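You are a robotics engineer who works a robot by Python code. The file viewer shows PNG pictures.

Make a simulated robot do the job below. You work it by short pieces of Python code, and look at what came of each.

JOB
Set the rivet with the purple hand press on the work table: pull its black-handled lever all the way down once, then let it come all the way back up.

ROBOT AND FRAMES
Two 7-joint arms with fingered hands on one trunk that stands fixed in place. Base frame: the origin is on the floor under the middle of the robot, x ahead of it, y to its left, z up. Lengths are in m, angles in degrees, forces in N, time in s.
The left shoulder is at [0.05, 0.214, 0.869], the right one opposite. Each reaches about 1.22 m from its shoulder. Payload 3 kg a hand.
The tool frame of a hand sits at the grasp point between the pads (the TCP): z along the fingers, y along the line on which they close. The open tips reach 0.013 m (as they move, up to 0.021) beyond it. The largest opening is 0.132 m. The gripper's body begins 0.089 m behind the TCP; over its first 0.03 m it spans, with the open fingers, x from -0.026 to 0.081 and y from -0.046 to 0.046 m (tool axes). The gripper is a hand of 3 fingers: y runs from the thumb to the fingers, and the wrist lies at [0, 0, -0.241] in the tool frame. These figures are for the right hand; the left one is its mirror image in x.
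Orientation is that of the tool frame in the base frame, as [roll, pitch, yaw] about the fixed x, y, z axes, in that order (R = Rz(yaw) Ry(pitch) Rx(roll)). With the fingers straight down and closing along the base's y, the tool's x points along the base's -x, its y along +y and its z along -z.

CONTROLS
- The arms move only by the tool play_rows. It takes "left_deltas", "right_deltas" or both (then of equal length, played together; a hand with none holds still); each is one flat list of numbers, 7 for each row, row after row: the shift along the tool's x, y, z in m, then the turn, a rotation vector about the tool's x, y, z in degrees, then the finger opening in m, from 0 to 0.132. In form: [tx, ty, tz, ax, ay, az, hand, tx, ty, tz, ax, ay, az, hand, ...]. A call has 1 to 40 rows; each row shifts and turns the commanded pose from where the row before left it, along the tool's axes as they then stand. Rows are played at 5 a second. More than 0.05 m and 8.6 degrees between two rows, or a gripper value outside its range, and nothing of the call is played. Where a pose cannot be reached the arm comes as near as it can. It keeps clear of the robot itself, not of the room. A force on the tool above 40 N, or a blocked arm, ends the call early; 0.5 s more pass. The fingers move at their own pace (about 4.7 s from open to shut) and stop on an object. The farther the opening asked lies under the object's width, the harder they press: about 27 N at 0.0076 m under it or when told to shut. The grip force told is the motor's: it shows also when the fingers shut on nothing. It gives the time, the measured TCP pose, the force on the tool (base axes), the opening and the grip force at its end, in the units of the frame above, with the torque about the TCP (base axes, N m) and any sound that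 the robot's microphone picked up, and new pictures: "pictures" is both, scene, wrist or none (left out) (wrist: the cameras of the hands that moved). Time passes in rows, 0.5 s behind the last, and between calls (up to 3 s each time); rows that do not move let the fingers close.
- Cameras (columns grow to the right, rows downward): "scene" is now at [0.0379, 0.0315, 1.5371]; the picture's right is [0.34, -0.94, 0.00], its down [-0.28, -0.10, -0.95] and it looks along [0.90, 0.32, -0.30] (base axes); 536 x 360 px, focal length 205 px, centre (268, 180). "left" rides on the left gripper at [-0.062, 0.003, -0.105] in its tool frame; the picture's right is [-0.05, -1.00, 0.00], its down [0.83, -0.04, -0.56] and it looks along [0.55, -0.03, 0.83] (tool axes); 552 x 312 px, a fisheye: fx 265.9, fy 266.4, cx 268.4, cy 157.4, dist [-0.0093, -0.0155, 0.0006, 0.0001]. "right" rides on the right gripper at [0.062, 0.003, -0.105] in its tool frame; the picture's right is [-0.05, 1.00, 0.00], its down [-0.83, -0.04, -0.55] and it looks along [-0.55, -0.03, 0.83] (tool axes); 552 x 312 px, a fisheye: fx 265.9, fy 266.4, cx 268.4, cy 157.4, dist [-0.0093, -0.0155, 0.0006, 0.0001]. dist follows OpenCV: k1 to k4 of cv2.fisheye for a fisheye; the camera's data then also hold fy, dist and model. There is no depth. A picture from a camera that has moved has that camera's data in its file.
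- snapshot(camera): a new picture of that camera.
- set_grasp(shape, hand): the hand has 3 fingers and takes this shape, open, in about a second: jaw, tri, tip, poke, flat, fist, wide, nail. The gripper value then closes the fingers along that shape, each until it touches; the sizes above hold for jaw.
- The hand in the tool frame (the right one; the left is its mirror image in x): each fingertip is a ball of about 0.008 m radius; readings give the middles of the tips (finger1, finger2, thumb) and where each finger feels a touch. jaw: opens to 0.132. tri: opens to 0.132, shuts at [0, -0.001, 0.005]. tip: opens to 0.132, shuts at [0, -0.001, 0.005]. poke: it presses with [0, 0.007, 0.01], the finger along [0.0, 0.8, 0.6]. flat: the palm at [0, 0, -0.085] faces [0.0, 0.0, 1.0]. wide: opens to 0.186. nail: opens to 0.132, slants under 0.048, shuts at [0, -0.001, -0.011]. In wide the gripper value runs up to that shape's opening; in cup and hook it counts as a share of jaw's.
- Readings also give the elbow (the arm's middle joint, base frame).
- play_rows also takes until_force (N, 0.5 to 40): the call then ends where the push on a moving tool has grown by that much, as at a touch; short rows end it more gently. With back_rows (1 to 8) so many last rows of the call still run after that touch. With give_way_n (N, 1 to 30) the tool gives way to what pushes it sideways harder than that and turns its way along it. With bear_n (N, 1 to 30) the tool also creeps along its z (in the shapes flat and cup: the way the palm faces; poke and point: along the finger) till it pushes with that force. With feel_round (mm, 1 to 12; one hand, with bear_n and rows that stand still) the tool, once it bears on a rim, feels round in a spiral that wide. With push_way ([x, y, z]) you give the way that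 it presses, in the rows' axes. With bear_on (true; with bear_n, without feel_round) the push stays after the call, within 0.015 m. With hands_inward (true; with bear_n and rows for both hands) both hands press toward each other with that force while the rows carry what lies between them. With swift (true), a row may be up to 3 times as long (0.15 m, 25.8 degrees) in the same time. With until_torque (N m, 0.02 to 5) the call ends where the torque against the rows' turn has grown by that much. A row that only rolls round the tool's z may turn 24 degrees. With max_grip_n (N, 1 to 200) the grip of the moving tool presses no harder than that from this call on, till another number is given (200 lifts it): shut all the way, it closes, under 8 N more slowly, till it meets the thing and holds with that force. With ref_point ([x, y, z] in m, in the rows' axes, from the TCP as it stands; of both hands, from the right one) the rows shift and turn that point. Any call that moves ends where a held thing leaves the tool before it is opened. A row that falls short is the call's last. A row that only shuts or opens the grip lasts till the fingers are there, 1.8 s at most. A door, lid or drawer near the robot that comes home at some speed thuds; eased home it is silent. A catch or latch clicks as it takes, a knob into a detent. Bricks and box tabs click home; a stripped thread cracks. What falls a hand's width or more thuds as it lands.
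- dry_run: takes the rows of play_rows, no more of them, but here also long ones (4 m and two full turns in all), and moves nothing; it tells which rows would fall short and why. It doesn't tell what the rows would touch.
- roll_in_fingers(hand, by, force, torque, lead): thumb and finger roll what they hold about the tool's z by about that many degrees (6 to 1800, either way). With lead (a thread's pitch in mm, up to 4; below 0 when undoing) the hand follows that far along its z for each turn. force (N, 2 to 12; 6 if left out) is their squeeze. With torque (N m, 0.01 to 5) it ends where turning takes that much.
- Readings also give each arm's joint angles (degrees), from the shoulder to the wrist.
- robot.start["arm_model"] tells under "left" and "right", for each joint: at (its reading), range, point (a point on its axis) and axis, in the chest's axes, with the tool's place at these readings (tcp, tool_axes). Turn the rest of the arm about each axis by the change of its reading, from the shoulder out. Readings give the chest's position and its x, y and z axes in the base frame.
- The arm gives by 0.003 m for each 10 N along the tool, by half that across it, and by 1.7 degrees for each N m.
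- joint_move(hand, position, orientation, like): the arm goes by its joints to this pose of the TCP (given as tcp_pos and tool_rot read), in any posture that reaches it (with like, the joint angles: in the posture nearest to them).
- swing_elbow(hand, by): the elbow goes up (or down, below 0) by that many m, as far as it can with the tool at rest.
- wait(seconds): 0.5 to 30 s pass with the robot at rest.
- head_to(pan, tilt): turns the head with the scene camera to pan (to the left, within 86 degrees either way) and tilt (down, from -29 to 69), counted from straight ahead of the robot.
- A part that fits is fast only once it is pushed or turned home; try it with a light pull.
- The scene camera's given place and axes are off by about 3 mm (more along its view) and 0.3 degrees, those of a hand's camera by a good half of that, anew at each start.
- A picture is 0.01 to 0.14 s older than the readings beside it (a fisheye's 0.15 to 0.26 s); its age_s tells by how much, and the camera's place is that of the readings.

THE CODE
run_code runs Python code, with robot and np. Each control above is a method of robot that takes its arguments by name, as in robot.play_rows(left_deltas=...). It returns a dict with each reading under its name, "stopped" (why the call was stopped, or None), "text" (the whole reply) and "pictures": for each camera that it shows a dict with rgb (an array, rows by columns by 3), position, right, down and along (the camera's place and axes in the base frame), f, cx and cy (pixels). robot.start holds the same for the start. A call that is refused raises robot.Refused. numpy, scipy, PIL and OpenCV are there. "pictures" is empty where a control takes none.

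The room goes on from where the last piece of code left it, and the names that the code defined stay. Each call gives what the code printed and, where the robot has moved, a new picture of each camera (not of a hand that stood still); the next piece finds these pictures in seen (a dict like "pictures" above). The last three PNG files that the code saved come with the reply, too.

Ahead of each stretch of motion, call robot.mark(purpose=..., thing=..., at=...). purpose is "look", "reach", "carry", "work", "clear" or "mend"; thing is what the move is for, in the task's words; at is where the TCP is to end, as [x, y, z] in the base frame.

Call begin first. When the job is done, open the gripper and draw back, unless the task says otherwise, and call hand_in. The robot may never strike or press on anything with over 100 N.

Request:
begin()

```text
The code runs in /workdir/runs/start0.
t: 0.0
left_tcp_pos: [0.5588, 0.2123, 1.1588]
left_tool_rot: [-180.0, 0.1, -180.0]
left_wrist_force: [0.2, 0.8, 0.1]
left_ft_torque: [0.0, 0.0, 0.01]
left_opening: 0.132
left_grasp_force: 0.1
left_shape: jaw
left_fingertips: [[-0.0116, 0.074, 0.0049], [0.012, 0.074, 0.0052], [0.0, -0.0746, 0.0032]]
left_joint angles: [-1.6, 5.9, 1.0, 15.4, -1.9, 33.6, 90.7]
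left_elbow: [0.3084, 0.2178, 1.4695]
right_tcp_pos: [0.5583, -0.2142, 1.1596]
right_tool_rot: [-180.0, -0.1, -179.9]
right_wrist_force: [-0.5, -0.1, -0.5]
right_ft_torque: [0.0, 0.0, -0.01]
right_opening: 0.132
right_grasp_force: 0.0
right_shape: jaw
right_fingertips: [[0.012, 0.0737, 0.0045], [-0.0123, 0.0742, 0.0043], [0.0005, -0.0747, 0.0043]]
right_joint angles: [-1.0, 5.9, 0.6, 15.4, -1.2, 33.6, -89.5]
right_elbow: [0.3091, -0.2136, 1.4693]
chest position: [-0.0007, 0.0002, 0.9539]
chest axes: [[1.0, 0.0, 0.0], [0.0, 1.0, 0.0], [0.0, 0.0, 1.0]]
head pan, tilt: [19.7, 17.3]
at 0 s; pictures: scene, right, left
```

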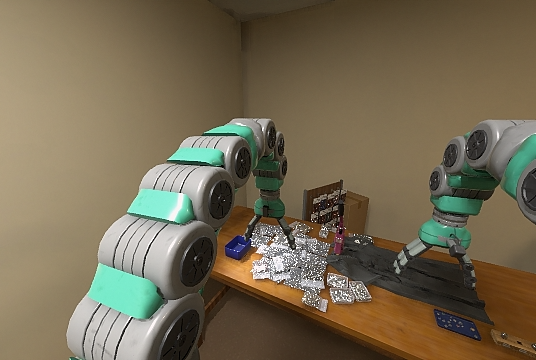

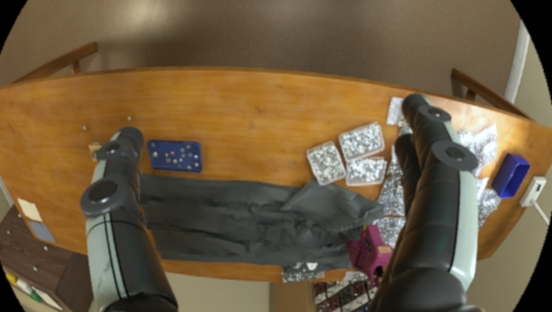

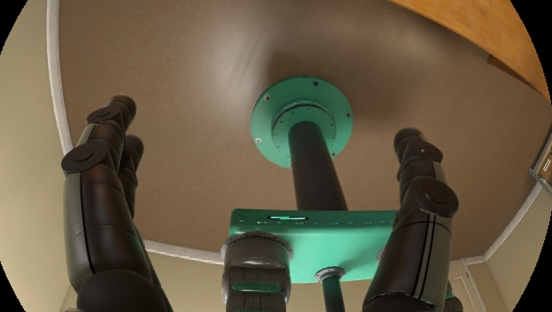

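```python
from PIL import Image
import cv2
s=robot.start
print(s.keys())
for k,v in s['pictures'].items():
    print(k,{a:b for a,b in v.items() if a!='rgb'})
print(s['arm_model'])
def crop(p,box,name,sc=5):
    im=Image.fromarray(p['rgb'] if isinstance(p,dict) else p).crop(box)
    im.resize((im.width*sc,im.height*sc),Image.BICUBIC).save(name)
crop(s['pictures']['scene'],(270,160,420,310),'a.png',6)
crop(s['pictures']['right'],(290,180,440,312),'b.png',6)
```

```text
dict_keys(['stopped', 'text', 't', 'left_tcp_pos', 'left_tool_rot', 'left_wrist_force', 'left_ft_torque', 'left_opening', 'left_grasp_force', 'left_shape', 'left_fingertips', 'left_joint angles', 'left_elbow', 'right_tcp_pos', 'right_tool_rot', 'right_wrist_force', 'right_ft_torque', 'right_opening', 'right_grasp_force', 'right_shape', 'right_fingertips', 'right_joint angles', 'right_elbow', 'chest position', 'chest axes', 'head pan, tilt', 'pictures', 'arm_model'])
scene {'position': array([0.0379, 0.0315, 1.5371]), 'right': array([ 0.3377, -0.9413,  0.    ]), 'down': array([-0.2802, -0.1005, -0.9547]), 'along': array([ 0.8986,  0.3224, -0.2977]), 'f': 204.7, 'cx': 268.0, 'cy': 180.0, 'age_s': 0.1}
right {'position': array([ 0.4984, -0.2101,  1.2641]), 'right': array([5.250e-02, 9.986e-01, 2.000e-04]), 'down': array([ 0.831 , -0.0439,  0.5544]), 'along': array([ 0.5537, -0.0289, -0.8323]), 'f': 265.9, 'cx': 268.4, 'cy': 157.4, 'fy': 266.4, 'dist': array([-0.0093, -0.0155,  0.0006,  0.0001]), 'model': 'fisheye', 'age_s': 0.239}
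left {'position': array([0.6211, 0.2167, 1.2638]), 'right': array([ 5.200e-02, -9.987e-01, -6.000e-04]), 'down': array([-0.8302, -0.0436,  0.5557]), 'along': array([-0.555 , -0.0284, -0.8313]), 'f': 265.9, 'cx': 268.4, 'cy': 157.4, 'fy': 266.4, 'dist': array([-0.0093, -0.0155,  0.0006,  0.0001]), 'model': 'fisheye', 'age_s': 0.21}
{'left': {'at': [-1.6, 5.9, 0.96, 15.4, -1.86, 33.56, 90.67], 'range': [[-141.0, 141.0], [-24.0, 37.0], [-36.0, 36.0], [-17.0, 37.0], [-164.0, 164.0], [-39.0, 39.0], [-172.0, 172.0]], 'point': [[0.05, 0.2137, -0.085], [0.0733, 0.2131, 0.1495], [0.1194, 0.2131, 0.2938], [0.3087, 0.2167, 0.5128], [0.3832, 0.2158, 0.5268], [0.5591, 0.2137, 0.4463], [0.5591, 0.2137, 0.3863]], 'axis': [[0.0, 0.0, 1.0], [0.0838, 2.9988, 0.0], [-1.9045, 0.0532, 0.6084], [0.0712, 3.9973, -0.127], [-0.9827, 0.0116, -0.185], [0.0354, 2.9998, 0.0004], [0.0005, -0.0002, 1.0]], 'slides': [False, False, False, False, False, False, False], 'tcp': [0.559, 0.2138, 0.205], 'tool_axes': [[-1.0, 0.0, 0.0005], [0.0, 1.0, 0.0002], [-0.0005, 0.0002, -1.0]]}, 'right': {'at': [-1.04, 5.91, 0.61, 15.39, -1.17, 33.58, -89.55], 'range': [[-141.0, 141.0], [-24.0, 37.0], [-36.0, 36.0], [-17.0, 37.0], [-164.0, 164.0], [-39.0, 39.0], [-172.0, 172.0]], 'point': [[0.05, -0.2138, -0.085], [0.0733, -0.2133, 0.1495], [0.1194, -0.2133, 0.2938], [0.3087, -0.2155, 0.5129], [0.3831, -0.215, 0.527], [0.5591, -0.2136, 0.4466], [0.5591, -0.2136, 0.3866]], 'axis': [[0.0, 0.0, -1.0], [-0.0543, 2.9995, 0.0], [1.9048, 0.0345, -0.6086], [-0.0465, 3.9989, 0.0811], [0.9826, 0.0077, 0.1858], [-0.0235, 2.9999, 0.0005], [-0.0004, 0.0002, -1.0]], 'slides': [False, False, False, False, False, False, False], 'tcp': [0.559, -0.2135, 0.2053], 'tool_axes': [[-1.0, 0.0001, 0.0004], [0.0001, 1.0, 0.0002], [-0.0004, 0.0002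, -1.0]]}}
at 0 s; pictures: a.png, b.png
```

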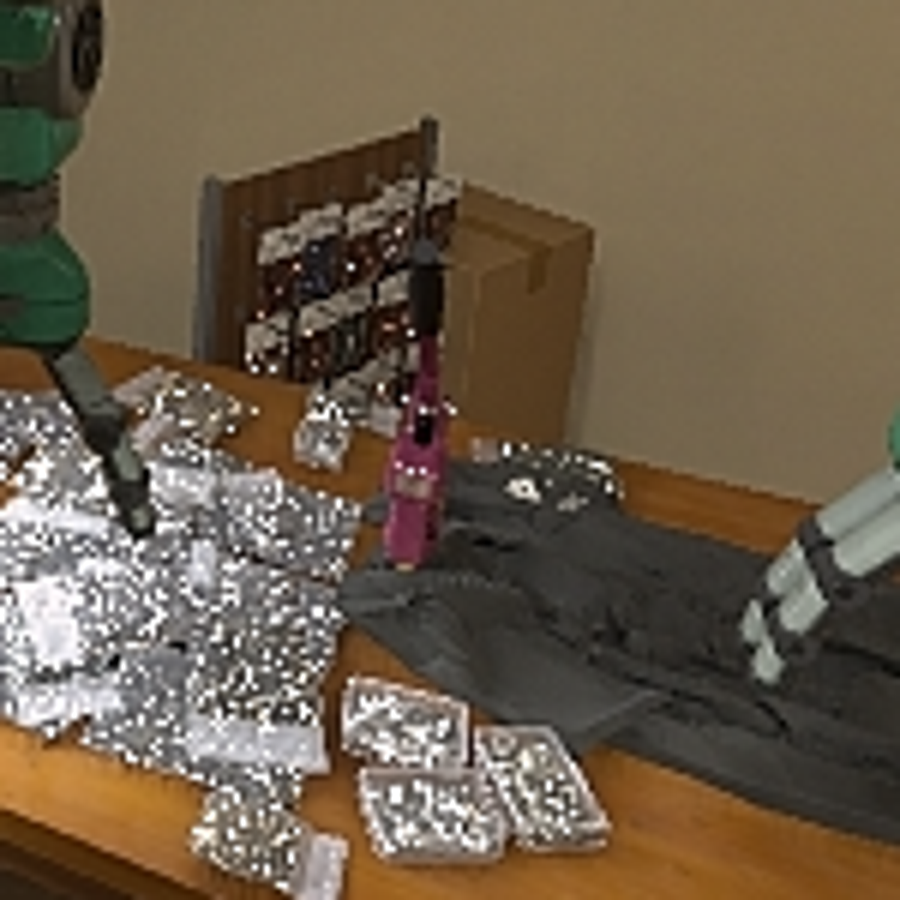

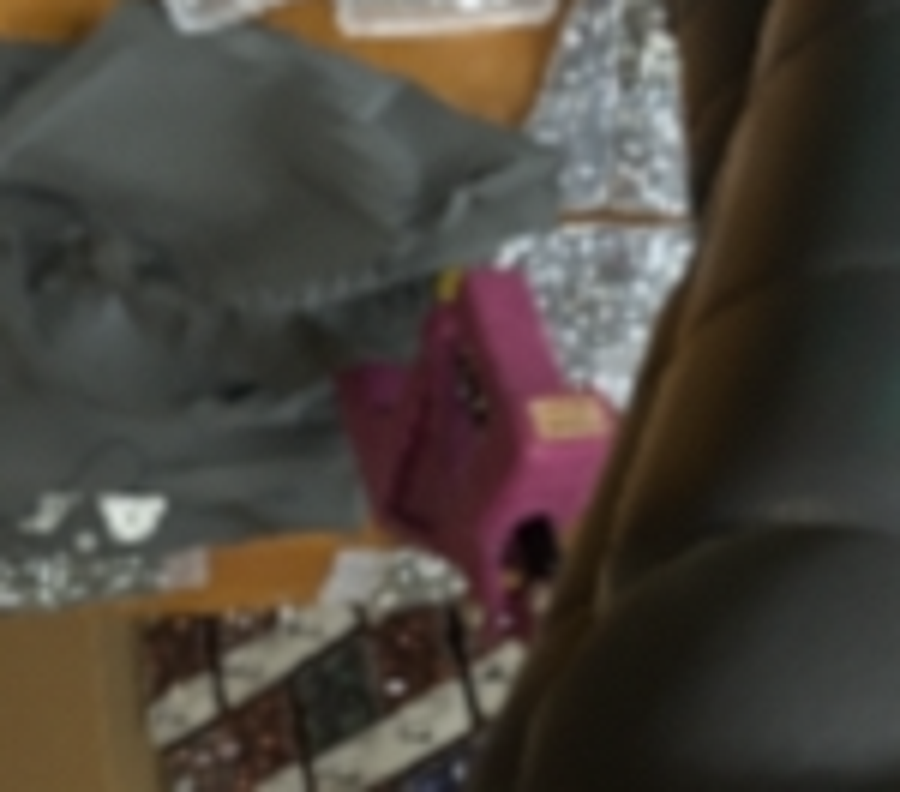

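```python
from scipy.spatial.transform import Rotation as Rot
np.set_printoptions(precision=4,suppress=True)
def ray(p,u,v):
    if p.get('model')=='fisheye':
        K=np.array([[p['f'],0,p['cx']],[0,p['fy'],p['cy']],[0,0,1.]])
        x,y=cv2.fisheye.undistortPoints(np.array([[[u,v]]],float),K,np.array(p['dist'],float))[0,0]
    else:
        x,y=(u-p['cx'])/p['f'],(v-p['cy'])/p['f']
    d=x*p['right']+y*p['down']+p['along']
    return np.array(p['position']),d/np.linalg.norm(d)
def proj(p,X):
    X=np.atleast_2d(X)-p['position']
    c=np.stack([X@p['right'],X@p['down'],X@p['along']],1)
    if p.get('model')=='fisheye':
        r=np.hypot(c[:,0],c[:,1]);th=np.arctan2(r,c[:,2]);k=p['dist']
        td=th*(1+k[0]*th**2+k[1]*th**4+k[2]*th**6+k[3]*th**8)
        return np.stack([p['cx']+p['f']*td*c[:,0]/r,p['cy']+p['fy']*td*c[:,1]/r],1)
    return np.stack([p['cx']+p['f']*c[:,0]/c[:,2],p['cy']+p['f']*c[:,1]/c[:,2]],1)
def tri(*rs):
    A=sum(np.eye(3)-np.outer(d,d) for o,d in rs);b=sum((np.eye(3)-np.outer(d,d))@o for o,d in rs)
    X=np.linalg.solve(A,b)
    return X,[round(float(np.linalg.norm(np.cross(X-o,d))),4) for o,d in rs]
S0=s['pictures']['scene'];R0=s['pictures']['right']
print('label',tri(ray(S0,270+414/6,160+487/6),ray(R0,290+565/6,180+418/6)))
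print('die',tri(ray(S0,270+405/6,160+568/6),ray(R0,290+450/6,180+285/6)))
print('hole',tri(ray(S0,270+424/6,160+430/6),ray(R0,290+530/6,180+550/6)))
robot.mark(purpose='look',thing='purple hand press',at=list(s['right_tcp_pos']))
r=robot.head_to(pan=0,tilt=30)
S1=r['pictures']['scene']
print({a:b for a,b in S1.items() if a!='rgb'})
crop(S1,(218,120,318,240),'a.png',8)
```

```text
label (array([ 0.9254, -0.0014,  0.9773]), [0.0039, 0.0039])
die (array([ 0.9766, -0.004 ,  0.8684]), [0.0026, 0.0026])
hole (array([ 0.9788, -0.0054,  0.997 ]), [0.0046, 0.0046])
{'position': array([0.0404, 0.0003, 1.5167]), 'right': array([ 0.0027, -1.    ,  0.    ]), 'down': array([-0.5   , -0.0014, -0.866 ]), 'along': array([ 0.866 ,  0.0024, -0.5   ]), 'f': 204.7, 'cx': 268.0, 'cy': 180.0, 'age_s': 0.095}
at 1 s; pictures: scene, a.png
```

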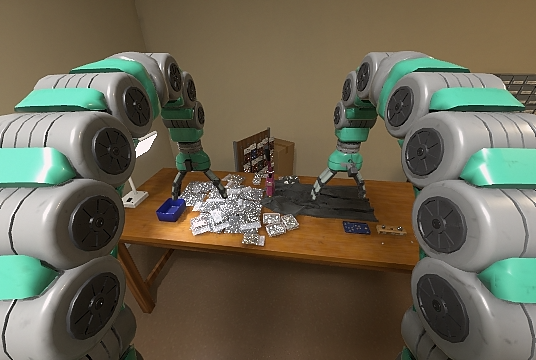

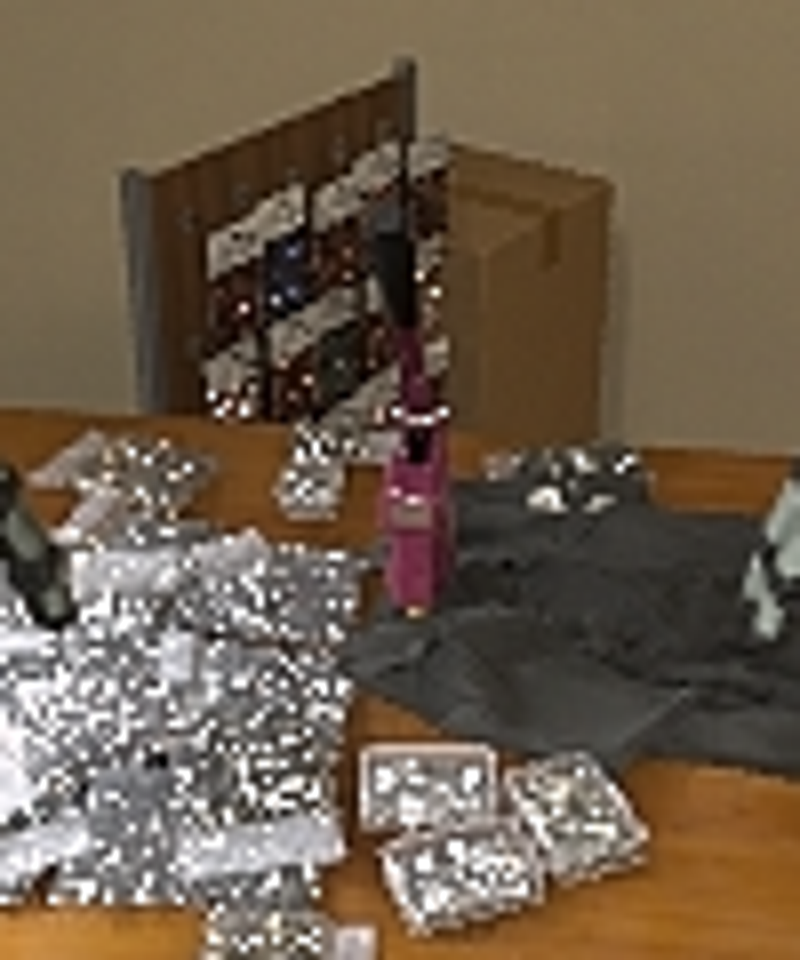

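```python
Rdown=Rot.from_matrix(np.diag([-1.,1,-1]))
def Rtool(yaw,fwd): return Rot.from_euler('z',yaw,degrees=True)*Rot.from_euler('y',-fwd,degrees=True)*Rdown
def pose(r,h='right'): return np.array(r[h+'_tcp_pos'],float),Rot.from_euler('xyz',r[h+'_tool_rot'],degrees=True)
def rows_from(p0,R0_,poses):
    out=[];p,R=p0,R0_
    for q,Q,g in poses:
        out+=list(R.inv().apply(q-p))+list((R.inv()*Q).as_rotvec(degrees=True))+[g]
        p,R=q,Q
    return [float(x) for x in out]
def line(p0,Ra,p1,Rb,g0,g1=None,step=0.03,astep=6,n=None):
    g1=g0 if g1 is None else g1
    rv=(Ra.inv()*Rb).as_rotvec()
    if n is None: n=int(max(2,np.ceil(1.5*np.linalg.norm(p1-p0)/step),np.ceil(1.5*np.degrees(np.linalg.norm(rv))/astep)))
    o=[]
    for i in range(1,n+1):
        t=i/n;u=3*t*t-2*t**3
        o.append((p0+(p1-p0)*u,Ra*Rot.from_rotvec(rv*u),g0+(g1-g0)*t))
    return o
def show(r):
    for k in ['stopped','t','right_tcp_pos','right_tool_rot','right_wrist_force','right_ft_torque','right_opening','right_grasp_force','right_fingertips','right_joint angles','right_elbow']: print(k,r.get(k))
p,R=pose(r)
p1=np.array([0.71,-0.17,1.22]);R1=Rtool(25,33)
rows=rows_from(p,R,line(p,R,p1,R1,0.132))
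print(robot.dry_run(right_deltas=rows)['text'])
robot.mark(purpose='reach',thing='black handle of the press lever',at=list(p1))
r=robot.play_rows(right_deltas=rows)
print(r['text'])
```

```text
every row is in reach
right fingertips at the last pose, as now bent (base frame): [[0.673, -0.105, 1.209], [0.691, -0.097, 1.222], [0.744, -0.237, 1.216]]
t: 3.8
left_tcp_pos: [0.5588, 0.2123, 1.1588]
left_tool_rot: [-180.0, 0.1, -180.0]
left_wrist_force: [-0.3, -0.2, 0.2]
left_ft_torque: [-0.02, 0.01, 0.02]
left_opening: 0.132
left_grasp_force: 0.1
left_shape: jaw
left_fingertips: [[-0.0116, 0.074, 0.0049], [0.012, 0.074, 0.0052], [0.0, -0.0746, 0.0032]]
left_joint angles: [-1.6, 5.9, 1.0, 15.4, -1.9, 33.6, 90.7]
left_elbow: [0.3084, 0.2178, 1.4695]
right_tcp_pos: [0.7116, -0.1691, 1.2204]
right_tool_rot: [-179.8, 32.9, -154.7]
right_wrist_force: [-0.2, -0.3, -0.1]
right_ft_torque: [-0.02, -0.01, 0.03]
right_opening: 0.132
right_grasp_force: 0.0
right_shape: jaw
right_fingertips: [[0.012, 0.0737, 0.0045], [-0.0123, 0.0742, 0.0043], [0.0005, -0.0747, 0.0043]]
right_joint angles: [-9.0, 6.1, 7.5, 15.1, -1.3, 23.3, -114.7]
right_elbow: [0.3177, -0.2501, 1.4585]
right joints allow a turn about the tool's z of: [300.0, -60.0]
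chest position: [-0.0007, 0.0002, 0.9539]
chest axes: [[1.0, 0.0, 0.0], [0.0, 1.0, 0.0], [0.0, 0.0, 1.0]]
head pan, tilt: [0.1, 30.0]
at 4 s; pictures: scene, right
```

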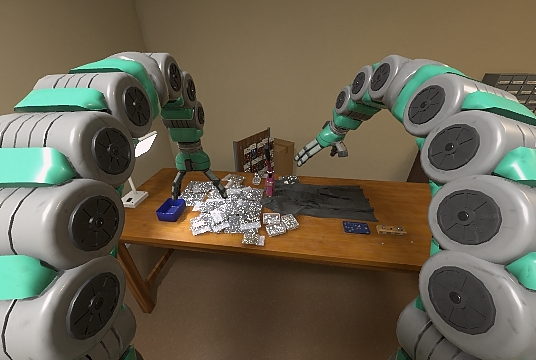

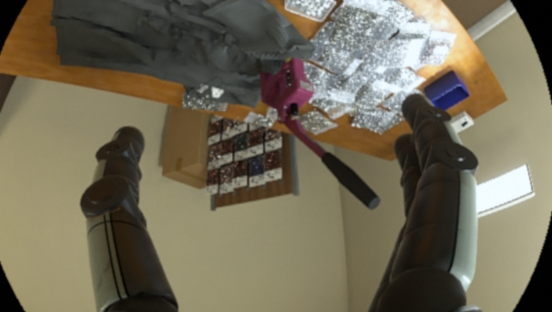

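```python
def avg(cam,n=6):
    ps=[robot.snapshot(camera=cam)['pictures'][cam] for i in range(n)]
    p=dict(ps[-1]);p['rgb']=np.mean([q['rgb'].astype(float) for q in ps],0).round().astype(np.uint8);return p
R1p=avg('right');S2=avg('scene')
print({a:b for a,b in R1p.items() if a!='rgb'})
def gam(a,g=0.7): return (255*(a/255.)**g).astype(np.uint8)
crop(gam(R1p['rgb']),(240,40,400,220),'a.png',6)
crop(gam(R1p['rgb']),(245,45,335,145),'b.png',10)
crop(gam(S2['rgb']),(245,138,295,205),'c.png',14)
```

```text
{'position': array([ 0.6109, -0.2143,  1.2734]), 'right': array([-0.3826,  0.9236,  0.0246]), 'down': array([0.3749, 0.1309, 0.9178]), 'along': array([ 0.8444,  0.3604, -0.3963]), 'f': 265.9, 'cx': 268.4, 'cy': 157.4, 'fy': 266.4, 'dist': array([-0.0093, -0.0155,  0.0006,  0.0001]), 'model': 'fisheye', 'age_s': 0.243}
at 4 s; pictures: a.png, b.png, c.png
```

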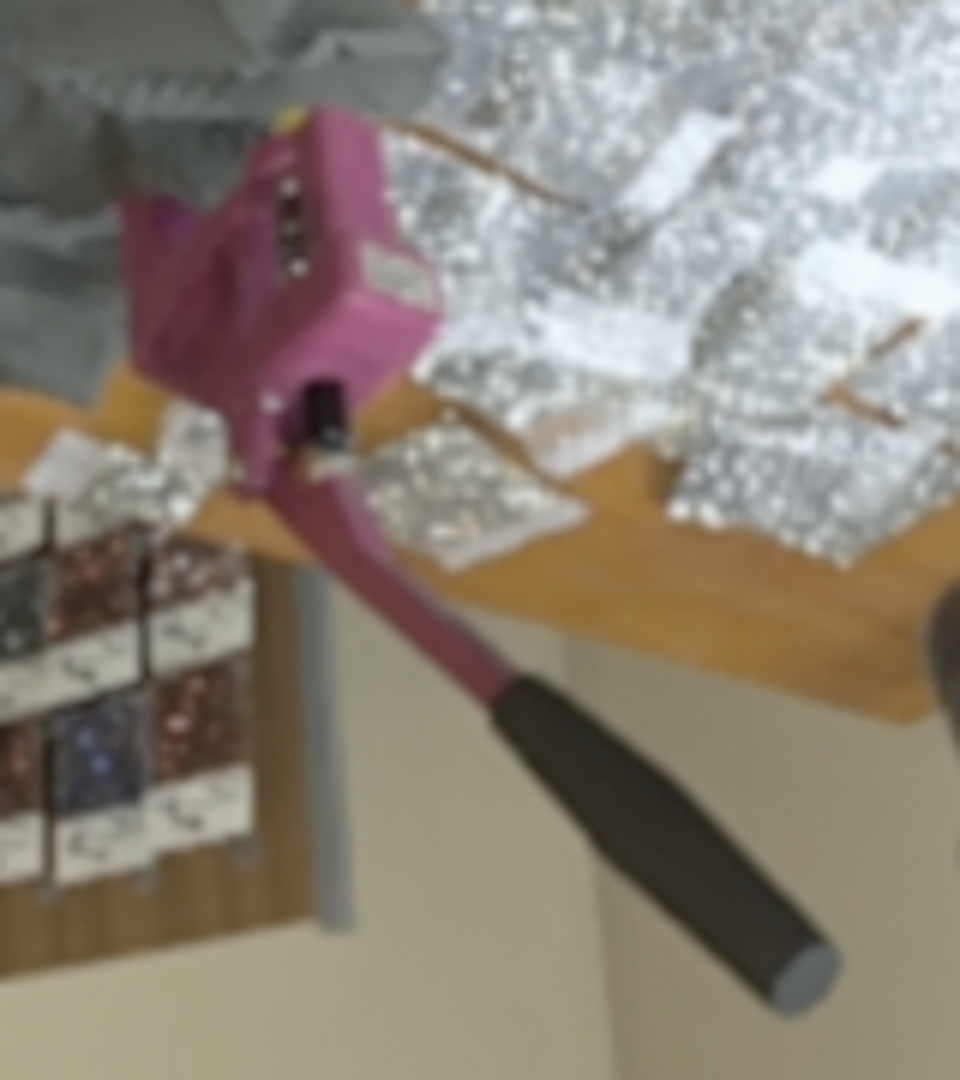

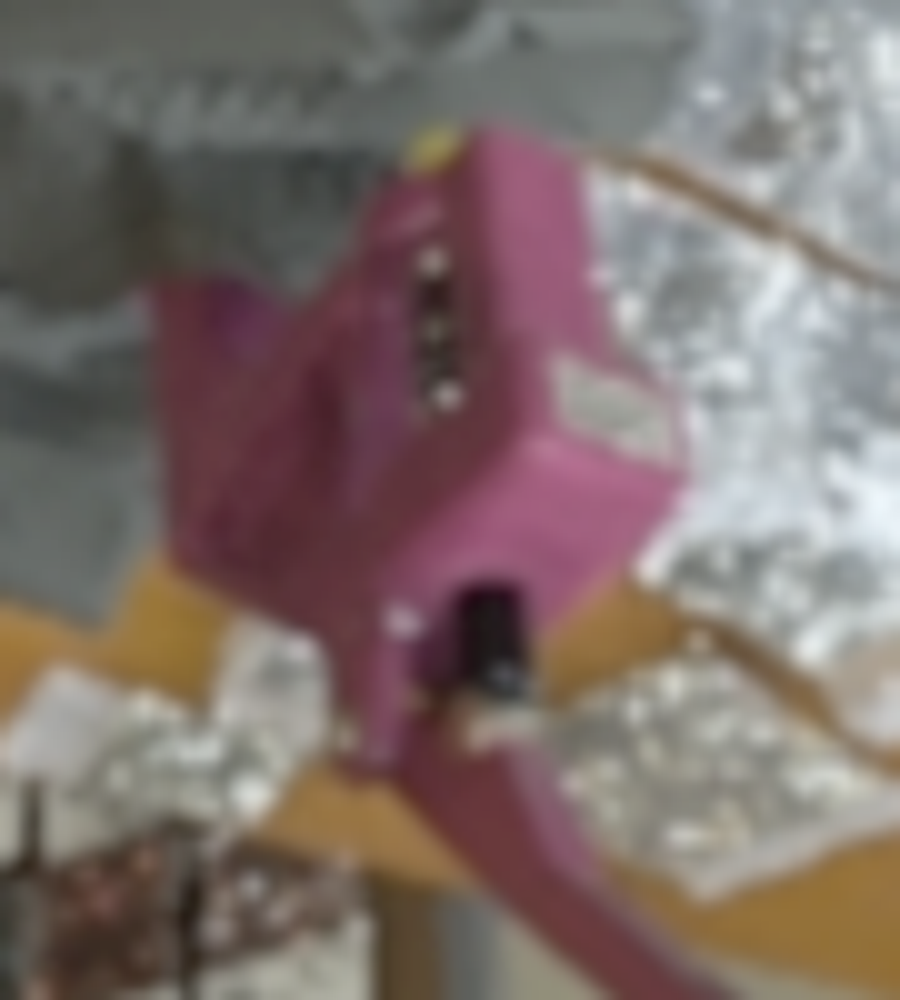

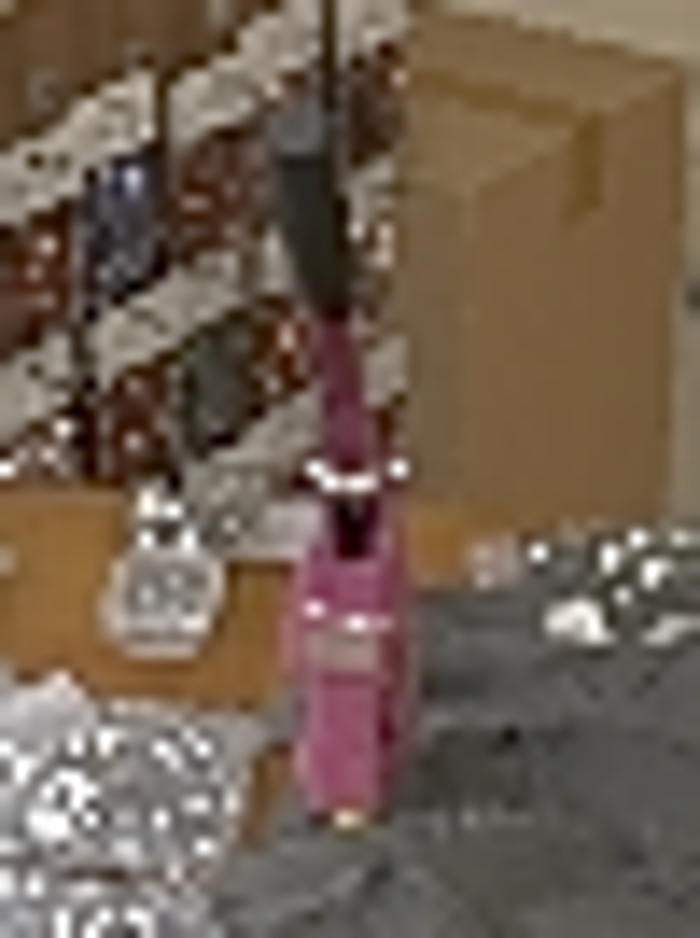

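```python
A=lambda x,y:ray(R1p,240+x/6,40+y/6)
B=lambda x,y:ray(R1p,245+x/10,45+y/10)
C=lambda x,y:ray(S2,245+x/14,138+y/14)
D=lambda x,y:ray(S0,270+x/6,160+y/6)
E=lambda x,y:ray(R0,290+x/6,180+y/6)
cap=tri(A(806,980),C(301,127),D(426,252));print('cap',cap)
gs=tri(A(517,700),C(331,312),D(428,335));print('grip start',gs)
print('label',tri(B(612,408),C(343,650),E(565,418)),tri(B(612,408),E(565,418)))
print('die',tri(B(432,148),C(348,818),E(450,285)))
print('ram base',tri(B(490,600),C(351,550)))
print('ram top',tri(B(500,722),C(348,483)))
print('pin right',tri(B(345,735),C(398,467)))
d=cap[0]-gs[0];print(d,np.linalg.norm(d),np.degrees(np.arctan2(d[2],np.hypot(*d[:2]))),np.degrees(np.arctan2(-d[1],-d[0])))
```

```text
cap (array([0.8294, 0.0105, 1.2143]), [0.0038, 0.0026, 0.0028])
grip start (array([0.9011, 0.0011, 1.1237]), [0.0006, 0.0017, 0.0016])
label (array([ 0.9205, -0.005 ,  0.9797]), [0.0011, 0.0026, 0.0032]) (array([0.9374, 0.0051, 0.9644]), [0.0, 0.0])
die (array([ 0.97  , -0.0081,  0.873 ]), [0.0014, 0.0022, 0.0019])
ram base (array([ 0.965 , -0.0088,  0.9966]), [0.0022, 0.0022])
ram top (array([ 0.9674, -0.0076,  1.0225]), [0.0029, 0.0029])
pin right (array([ 0.9923, -0.0267,  1.0157]), [0.0034, 0.0034])
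[-0.0716  0.0094  0.0906] 0.11588296227165916 51.423601765097956 -7.476916483490712
at 4 s; pictures: none, as the robot has not moved
```

```python
piv=np.array([0.998,-0.006,1.012]);yaw=-7.
def ldir(el,yaw): return Rot.from_euler('z',yaw,degrees=True).apply([-np.cos(np.radians(el)),0,np.sin(np.radians(el))])
p,R=pose(r)
for f0 in [10,20,30,39]:
    g=piv+0.225*ldir(50,yaw);Rg=Rtool(yaw,f0)
    ps=[(g-0.09*Rg.apply([0,0,1]),Rg,0.08),(g,Rg,0.08)]
    for a in range(10,71,10): ps.append((piv+0.225*ldir(50-a,yaw),Rtool(yaw,f0+a),0.08))
    print(f0,robot.dry_run(right_deltas=rows_from(p,R,ps))['text'])
```

```text
10 right hand would fall short: row 1, 2, 3, 8 (row 1: joint 6 at its end (1 is at the shoulder); short by 0.119 m and 21.0 degrees; another posture of the arm reaches the last pose)
right fingertips at the last pose, as now bent (base frame): [[0.801, 0.093, 0.923], [0.805, 0.092, 0.946], [0.783, -0.055, 0.934]]
20 right hand would fall short: row 1, 2, 3, 7 (row 1: joint 6 at its end (1 is at the shoulder); short by 0.083 m and 13.0 degrees; another posture of the arm reaches the last pose)
right fingertips at the last pose, as now bent (base frame): [[0.803, 0.093, 0.923], [0.803, 0.093, 0.947], [0.783, -0.055, 0.935]]
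30 right hand would fall short: row 1, 2 (row 1: joint 6 at its end (1 is at the shoulder); short by 0.031 m and 4.0 degrees; another posture of the arm reaches the last pose)
right fingertips at the last pose, as now bent (base frame): [[0.805, 0.093, 0.924], [0.801, 0.093, 0.948], [0.783, -0.055, 0.935]]
39 every row is in reach
right fingertips at the last pose, as now bent (base frame): [[0.807, 0.092, 0.925], [0.799, 0.093, 0.948], [0.783, -0.055, 0.936]]
at 4 s; pictures: scene
```

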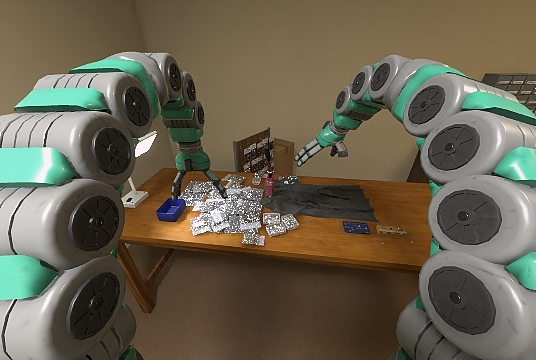

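```python
p,R=pose(r)
p2=np.array([0.83,0.013,1.213])+0.055*ldir(50,yaw);R2=Rtool(yaw,41)
rows=rows_from(p,R,line(p,R,p2,R2,0.10,0.075))
dr=robot.dry_run(right_deltas=rows)['text'];print(dr)
if 'every row' in dr:
    robot.mark(purpose='reach',thing='black handle of the press lever',at=list(p2))
    r=robot.play_rows(right_deltas=rows);show(r)
    R2p=avg('right')
    print({a:b for a,b in R2p.items() if a!='rgb'})
    crop(gam(R2p['rgb']),(200,0,340,140),'a.png',7)
```

```text
every row is in reach
right fingertips at the last pose, as now bent (base frame): [[0.798, 0.091, 1.244], [0.816, 0.088, 1.259], [0.788, -0.058, 1.252]]
stopped None
t 6.5
right_tcp_pos [0.7947, 0.0166, 1.2563]
right_tool_rot [179.6, 41.2, 172.4]
right_wrist_force [-0.5, -0.7, -0.8]
right_ft_torque [0.0, 0.0, 0.05]
right_opening 0.0741
right_grasp_force 0.0
right_fingertips [[0.0113, 0.0445, 0.0048], [-0.0116, 0.0447, 0.0051], [-0.0003, -0.0456, 0.0039]]
right_joint angles [-5.1, 12.8, -11.1, 5.3, -3.4, 27.3, -58.1]
right_elbow [0.3861, -0.057, 1.4023]
{'position': array([0.6807, 0.0356, 1.2937]), 'right': array([0.1669, 0.9852, 0.0387]), 'down': array([ 0.2513, -0.0804,  0.9646]), 'along': array([ 0.9535, -0.1513, -0.261 ]), 'f': 265.9, 'cx': 268.4, 'cy': 157.4, 'fy': 266.4, 'dist': array([-0.0093, -0.0155,  0.0006,  0.0001]), 'model': 'fisheye', 'age_s': 0.221}
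at 6 s; pictures: scene, right, a.png
```

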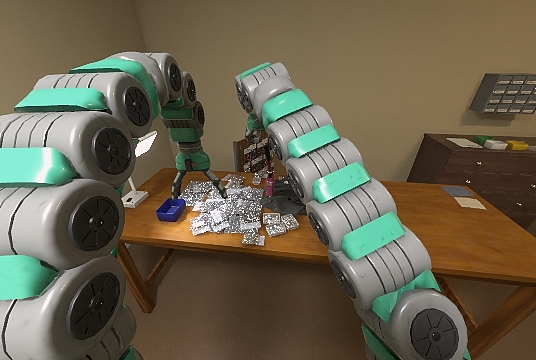

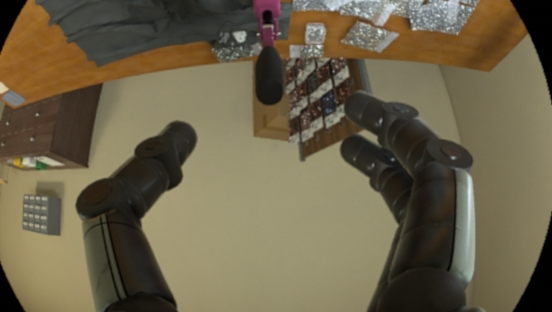

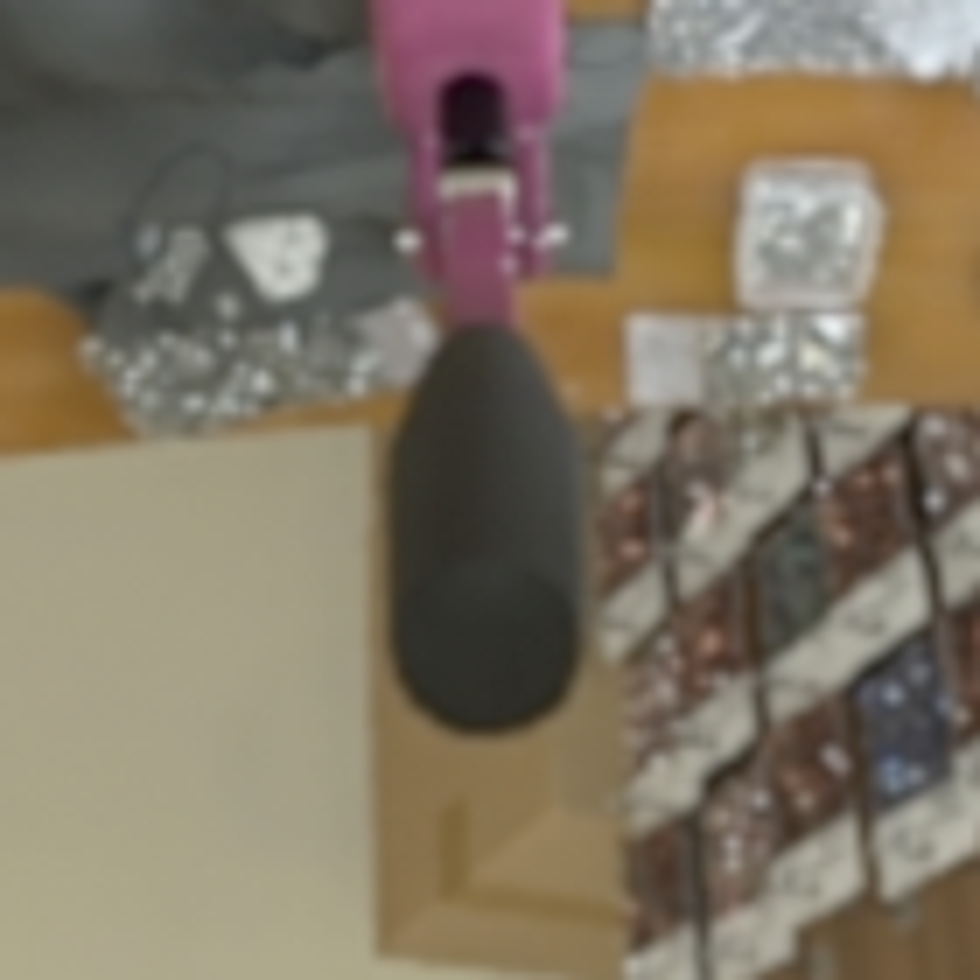

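```python
F=lambda x,y:ray(R2p,200+x/7,y/7)
cap=tri(A(806,980),F(485,648));print('cap',cap)
gs=tri(A(513,697),F(481,368));print('grip start',gs)
mid=tri(A(636,815),F(485,490));print('mid',mid)
pr=tri(B(345,735),F(405,240));print('pin right',pr)
rt=tri(B(500,722),F(477,182));print('roller',rt)
rb=tri(B(490,600),F(472,100));print('ram base',rb)
for a,b in [(cap,gs),(cap,rt),(cap,rb)]:
    d=a[0]-b[0];print(d,np.linalg.norm(d),np.degrees(np.arctan2(d[2],np.hypot(*d[:2]))),np.degrees(np.arctan2(-d[1],-d[0])))
def atz(rr,z): o,d=rr;return o+d*(z-o[2])/d[2]
a=atz(F(405,240),pr[0][2]);b=atz(F(556,236),pr[0][2]);print(a,b,(a+b)/2,np.degrees(np.arctan2(*(b-a)[:2])))
print('cap dia',np.linalg.norm(cap[0]-R2p['position'])*np.linalg.norm(F(392,640)[1]-F(580,640)[1]))
print('mid dia',np.linalg.norm(mid[0]-R2p['position'])*np.linalg.norm(F(390,490)[1]-F(582,490)[1]))
d=cap[0]-(a+b)/2;print(np.linalg.norm(d),np.degrees(np.arctan2(d[2],np.hypot(*d[:2]))),np.degrees(np.arctan2(-d[1],-d[0])))
p,R=pose(r);print('cap in tool',R.inv().apply(cap[0]-p),'gs',R.inv().apply(gs[0]-p))
```

```text
cap (array([0.8308, 0.014 , 1.2097]), [0.0003, 0.0003])
grip start (array([0.9061, 0.0045, 1.1188]), [0.0008, 0.0008])
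mid (array([0.8723, 0.0091, 1.1626]), [0.0009, 0.0009])
pin right (array([ 0.9977, -0.0237,  1.0071]), [0.0008, 0.0008])
roller (array([ 0.974 , -0.0035,  1.0139]), [0.0004, 0.0004])
ram base (array([ 0.9742, -0.0036,  0.9869]), [0.0001, 0.0001])
[-0.0754  0.0095  0.0909] 0.11845189417121964 50.11983170103229 -7.1870893817012345
[-0.1432  0.0176  0.1958] 0.24326825525787105 53.61520228929137 -6.9936955707745945
[-0.1434  0.0176  0.2229] 0.2655821398944049 57.045551513819156 -7.003344466699913
[ 0.9964 -0.0234  1.0071] [1.0021 0.0099 1.0071] [ 0.9993 -0.0067  1.0071] 9.699588201603053
cap dia 0.017330978970965978
mid dia 0.023688667345047307
0.26436317442139745 50.0441472724371 -7.021956805007428
cap in tool [0.0035 0.0018 0.0588] gs [0.0062 0.0015 0.1773]
at 6 s; pictures: none, as the robot has not moved
```

```python
piv=np.array([0.9995,-0.0068,1.0075]);yaw=-7.05;el0=50.05;rg=0.226
def lev(a,rr=None):
    Q=Rtool(yaw,90-el0+a)
    return piv+(rg if rr is None else rr)*ldir(el0-a,yaw)+Q.apply([0,-0.0015,0]),Q
p,R=pose(r)
pg,Rg=lev(0)
ps=line(p,R,pg,Rg,0.07,0.042,n=7)
ps+=[(pg,Rg,0.0)]*2
robot.mark(purpose='reach',thing='black handle of the press lever',at=list(pg))
r=robot.play_rows(right_deltas=rows_from(p,R,ps))
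print(r['text']);print(pg,Rg.as_euler('xyz',degrees=True))
```

```text
t: 10.2
left_tcp_pos: [0.5589, 0.2122, 1.1588]
left_tool_rot: [-180.0, 0.1, -180.0]
left_wrist_force: [0.1, 0.0, 0.6]
left_mean force: [-0.23, 0.18, -0.09]
left_ft_torque: [0.0, 0.0, -0.01]
left_opening: 0.132
left_grasp_force: 0.0
left_shape: jaw
left_fingertips: [[-0.0116, 0.074, 0.0049], [0.012, 0.074, 0.0052], [0.0, -0.0746, 0.0032]]
left_joint angles: [-1.6, 5.9, 1.0, 15.4, -1.9, 33.6, 90.7]
left_elbow: [0.3084, 0.2178, 1.4695]
right_tcp_pos: [0.8569, 0.0086, 1.1788]
right_tool_rot: [-180.0, 39.8, 173.0]
right_wrist_force: [0.2, -1.3, -0.1]
right_mean force: [1.0, -1.42, 0.32]
right_ft_torque: [0.04, 0.03, 0.02]
right_opening: 0.0113
right_grasp_force: 27.2
right_shape: jaw
right_fingertips: [[0.0122, 0.0097, 0.0035], [-0.012, 0.0104, 0.0045], [0.0003, -0.0154, 0.0031]]
right_touch: [[0.0082, 0.006, 0.0038], [-0.0078, 0.0076, 0.0054], [-0.0002, -0.0099, 0.0027]]
right_joint angles: [-3.5, 16.1, -11.0, 4.3, -5.5, 25.8, -58.6]
right_elbow: [0.4464, -0.0641, 1.3481]
right joints allow a turn about the tool's z of: [230.0, -110.0]
chest position: [-0.0007, 0.0002, 0.9539]
chest axes: [[1.0, -0.0001, 0.0], [0.0001, 1.0, 0.0], [0.0, 0.0, 1.0]]
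head pan, tilt: [0.1, 30.0]
[0.8553 0.0095 1.1808] [-180.     39.95  172.95]
at 10 s; pictures: scene, right
```

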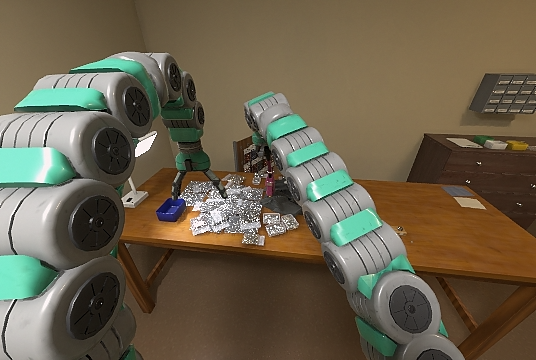

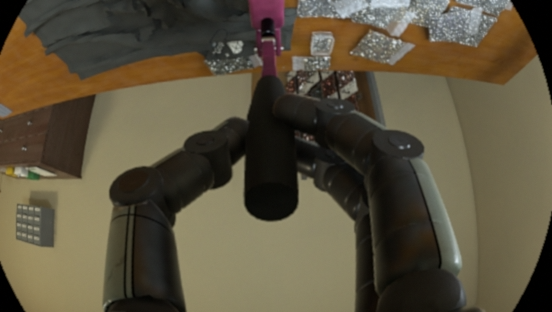

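```python
G0=avg('right');SG0=avg('scene')
pg,Rg=pose(r)
ax=Rot.from_euler('z',yaw,degrees=True).apply([0,-1,0])
def arc(a):
    Q=Rot.from_rotvec(ax*np.radians(a));return piv+Q.apply(pg-piv),Q*Rg
print(arc(50)[0],arc(50)[1].apply([0,0,1]))
def arcrows(a0,angs,g=0.0): return rows_from(*arc(a0),[(*arc(a),g) for a in angs])
def state(r):
    p,R=pose(r);d=p-piv;d0=pg-piv
    a=np.degrees(np.arctan2(np.cross(d0,d)@ax,d0@d))
    f=np.array(r.get('right_mean force',r['right_wrist_force']))
    print('stopped',r['stopped'],'| angle %.2f rot %.2f rad %.4f side %.4f'%(a,(R*Rg.inv()).as_rotvec(degrees=True)@ax,np.linalg.norm(d),d@ax),'F tool',R.inv().apply(f),'T tool',R.inv().apply(r['right_ft_torque']))
    print('\n'.join(l for l in r['text'].split('\n') if not l.startswith(('left','chest','head'))))
    return a
print(robot.dry_run(right_deltas=arcrows(0,np.arange(2,72,2)))['text'])
robot.mark(purpose='work',thing='black-handled lever of the press',at=list(arc(28)[0]))
r=robot.play_rows(right_deltas=arcrows(0,[1,3,6,9,12,15,18,21,24,26.5,28]))
a=state(r)
```

```text
[0.7775 0.0184 1.0077] [ 0.9925 -0.1222 -0.0035]
every row is in reach
right fingertips at the last pose, as now bent (base frame): [[0.8, 0.026, 0.921], [0.793, 0.027, 0.944], [0.791, 0.001, 0.932]]
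stopped None | angle 27.43 rot 28.20 rad 0.2240 side 0.0013 F tool [-7.5685 -1.7906  5.109 ] T tool [-0.0575 -0.0023 -0.0446]
t: 12.9
right_tcp_pos: [0.7942, 0.0173, 1.0937]
right_tool_rot: [179.7, 68.0, 172.8]
right_wrist_force: [7.3, -2.7, 5.1]
right_ft_torque: [-0.02, 0.0, 0.07]
right_opening: 0.0112
right_grasp_force: 26.9
right_shape: jaw
right_fingertips: [[0.0124, 0.0065, 0.004], [-0.012, 0.0104, 0.0045], [0.0003, -0.0154, 0.0031]]
right_touch: [[0.0072, 0.0044, 0.0055], [-0.0078, 0.0073, 0.0042], [-0.0001, -0.0113, 0.004]]
right_joint angles: [1.0, 6.3, -33.1, 21.2, 3.0, 3.8, -24.6]
right_elbow: [0.2937, 0.0385, 1.2764]
right joints allow a turn about the tool's z of: [210.0, -200.0]
at 13 s; pictures: scene, right
```

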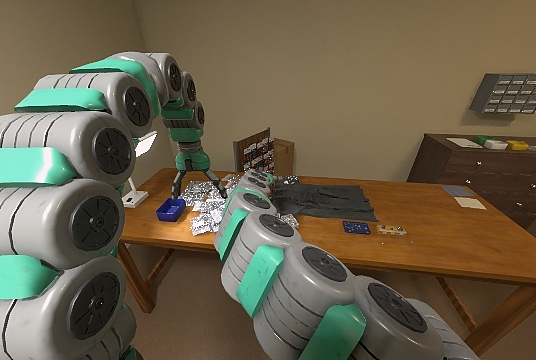

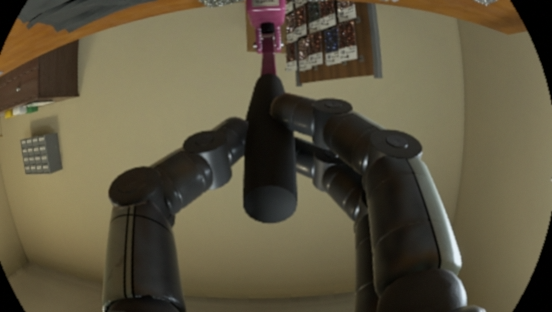

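```python
robot.mark(purpose='work',thing='black-handled lever of the press',at=list(arc(55)[0]))
r=robot.play_rows(right_deltas=arcrows(28,np.arange(29.2,66,1.2)),until_force=14)
a=state(r)
G1=avg('right');SG1=avg('scene')
im=np.hstack([gam(G0['rgb'])[0:230,220:320],gam(G1['rgb'])[0:230,220:320]])
crop(im,(0,0,200,230),'a.png',5)
```

```text
stopped stopped in row 17 (right hand): the force on the tool changed by as much as was asked; the commanded pose now lies on the row's line, as far along as the tool got | angle 44.04 rot 46.90 rad 0.2242 side 0.0018 F tool [-10.1991  -3.283    1.308 ] T tool [-0.0532 -0.0438  0.0524]
t: 16.8
right_tcp_pos: [0.778, 0.0188, 1.031]
right_tool_rot: [177.9, 86.7, 171.3]
right_wrist_force: [1.5, -3.5, 10.1]
right_ft_torque: [0.05, -0.05, 0.05]
right_opening: 0.0111
right_grasp_force: 27.0
right_shape: jaw
right_fingertips: [[0.0121, 0.0058, 0.0029], [-0.012, 0.0124, 0.0065], [0.0003, -0.0154, 0.0031]]
right_touch: [[0.0069, 0.0034, 0.0083], [-0.0092, 0.0083, 0.0048], [-0.0013, -0.0095, 0.0027]]
right_joint angles: [-15.4, 11.2, -32.1, 27.4, -103.6, 12.2, 91.6]
right_elbow: [0.2936, 0.0817, 1.1916]
right joints allow a turn about the tool's z of: [80.0, -260.0]
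heard: thud
stopped in row 17 (right hand): the force on the tool changed by as much as was asked; the commanded pose now lies on the row's line, as far along as the tool got
at 17 s; pictures: scene, right, a.png
```

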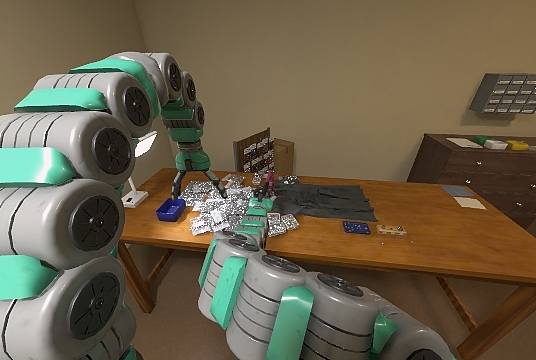

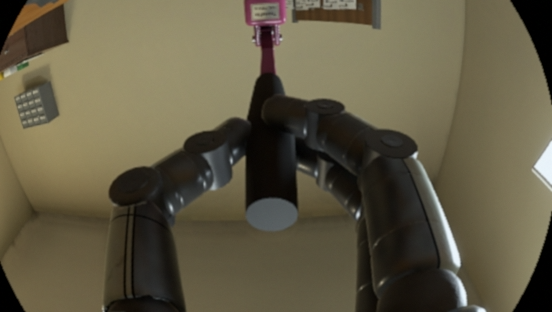

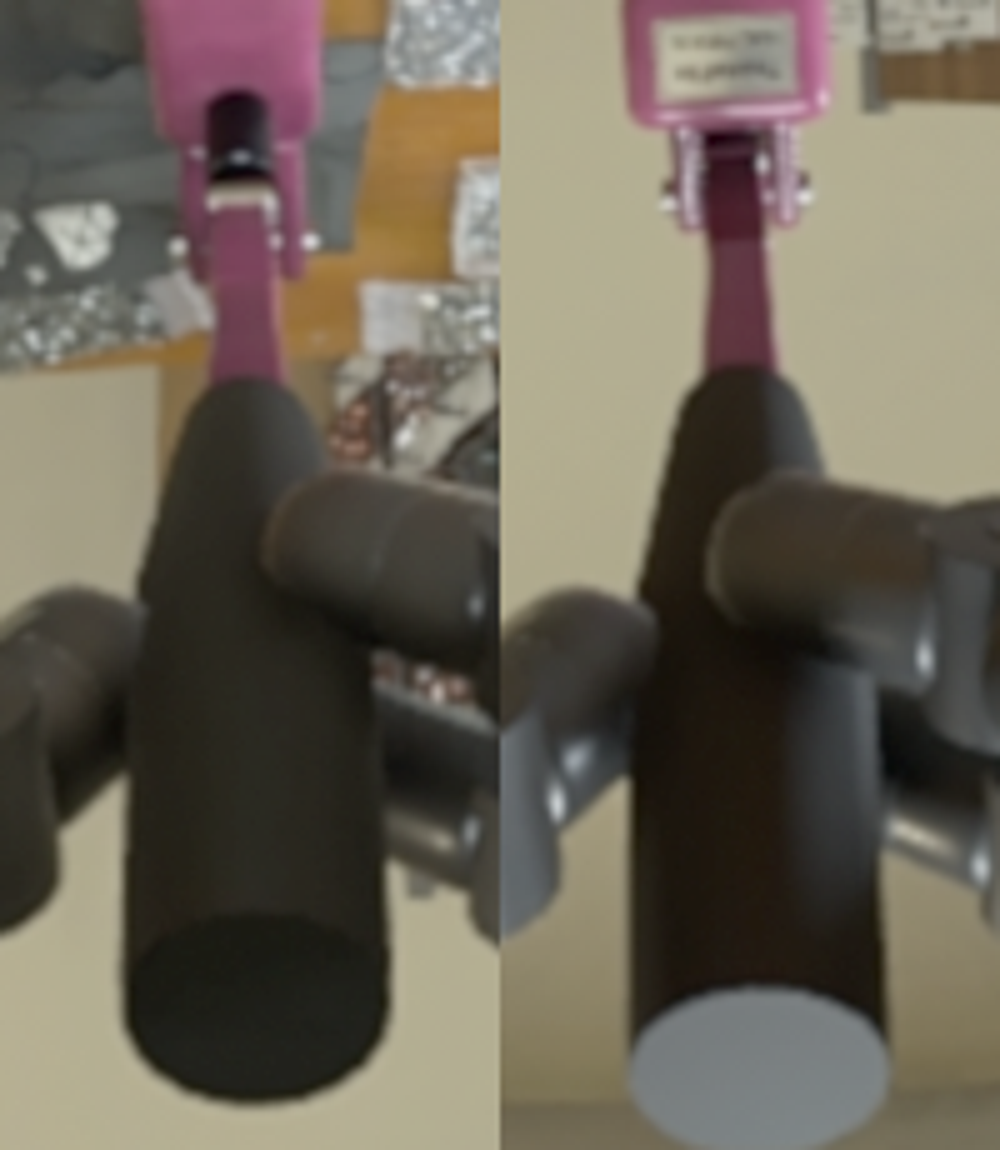

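```python
print('\n'.join(l for l in r['text'].split('\n') if l.startswith(('left','chest'))))
im=np.hstack([gam(S2['rgb'])[160:215,250:290],gam(SG1['rgb'])[160:215,250:290]])
crop(im,(0,0,80,55),'a.png',14)
crop(gam(SG1['rgb']),(150,120,390,300),'b.png',4)
def capang(P,u,v):
    o,d=ray(P,u,v);L=0.2644
    b=(o-piv)@d;t=-b-np.sqrt(b*b-((o-piv)@(o-piv)-L*L));X=o+t*d-piv
    return np.degrees(np.arcsin(X[2]/L)),X@ax
print(capang(G0,220+257/5,1005/5),capang(G1,220+259/5,1072/5))
print(proj(G0,piv),(220+244/5,243/5),proj(G1,piv),(220+237/5,200/5))
crop(gam(G1['rgb'])[::-1,::-1].copy(),(552-300,312-80,552-235,312),'c.png',12)
```

```text
left_tcp_pos: [0.5588, 0.2123, 1.1589]
left_tool_rot: [-180.0, 0.1, -180.0]
left_wrist_force: [-0.7, 0.1, 0.1]
left_ft_torque: [0.01, 0.0, -0.01]
left_opening: 0.132
left_grasp_force: 0.1
left_shape: jaw
left_fingertips: [[-0.0116, 0.074, 0.0049], [0.012, 0.074, 0.0052], [0.0, -0.0746, 0.0032]]
left_joint angles: [-1.6, 5.9, 0.9, 15.4, -1.8, 33.6, 90.7]
left_elbow: [0.3084, 0.2178, 1.4695]
chest position: [-0.0008, 0.0002, 0.9539]
chest axes: [[1.0, -0.0001, 0.0001], [0.0001, 1.0, 0.0001], [-0.0001, -0.0001, 1.0]]
(np.float64(49.613586551194935), np.float64(0.001363229394957538)) (np.float64(6.928109876223246), np.float64(0.0012645623838282829))
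[[269.8257  50.0483]] (268.8, 48.6) [[268.6197  41.8283]] (267.4, 40.0)
at 17 s; pictures: a.png, b.png, c.png
```

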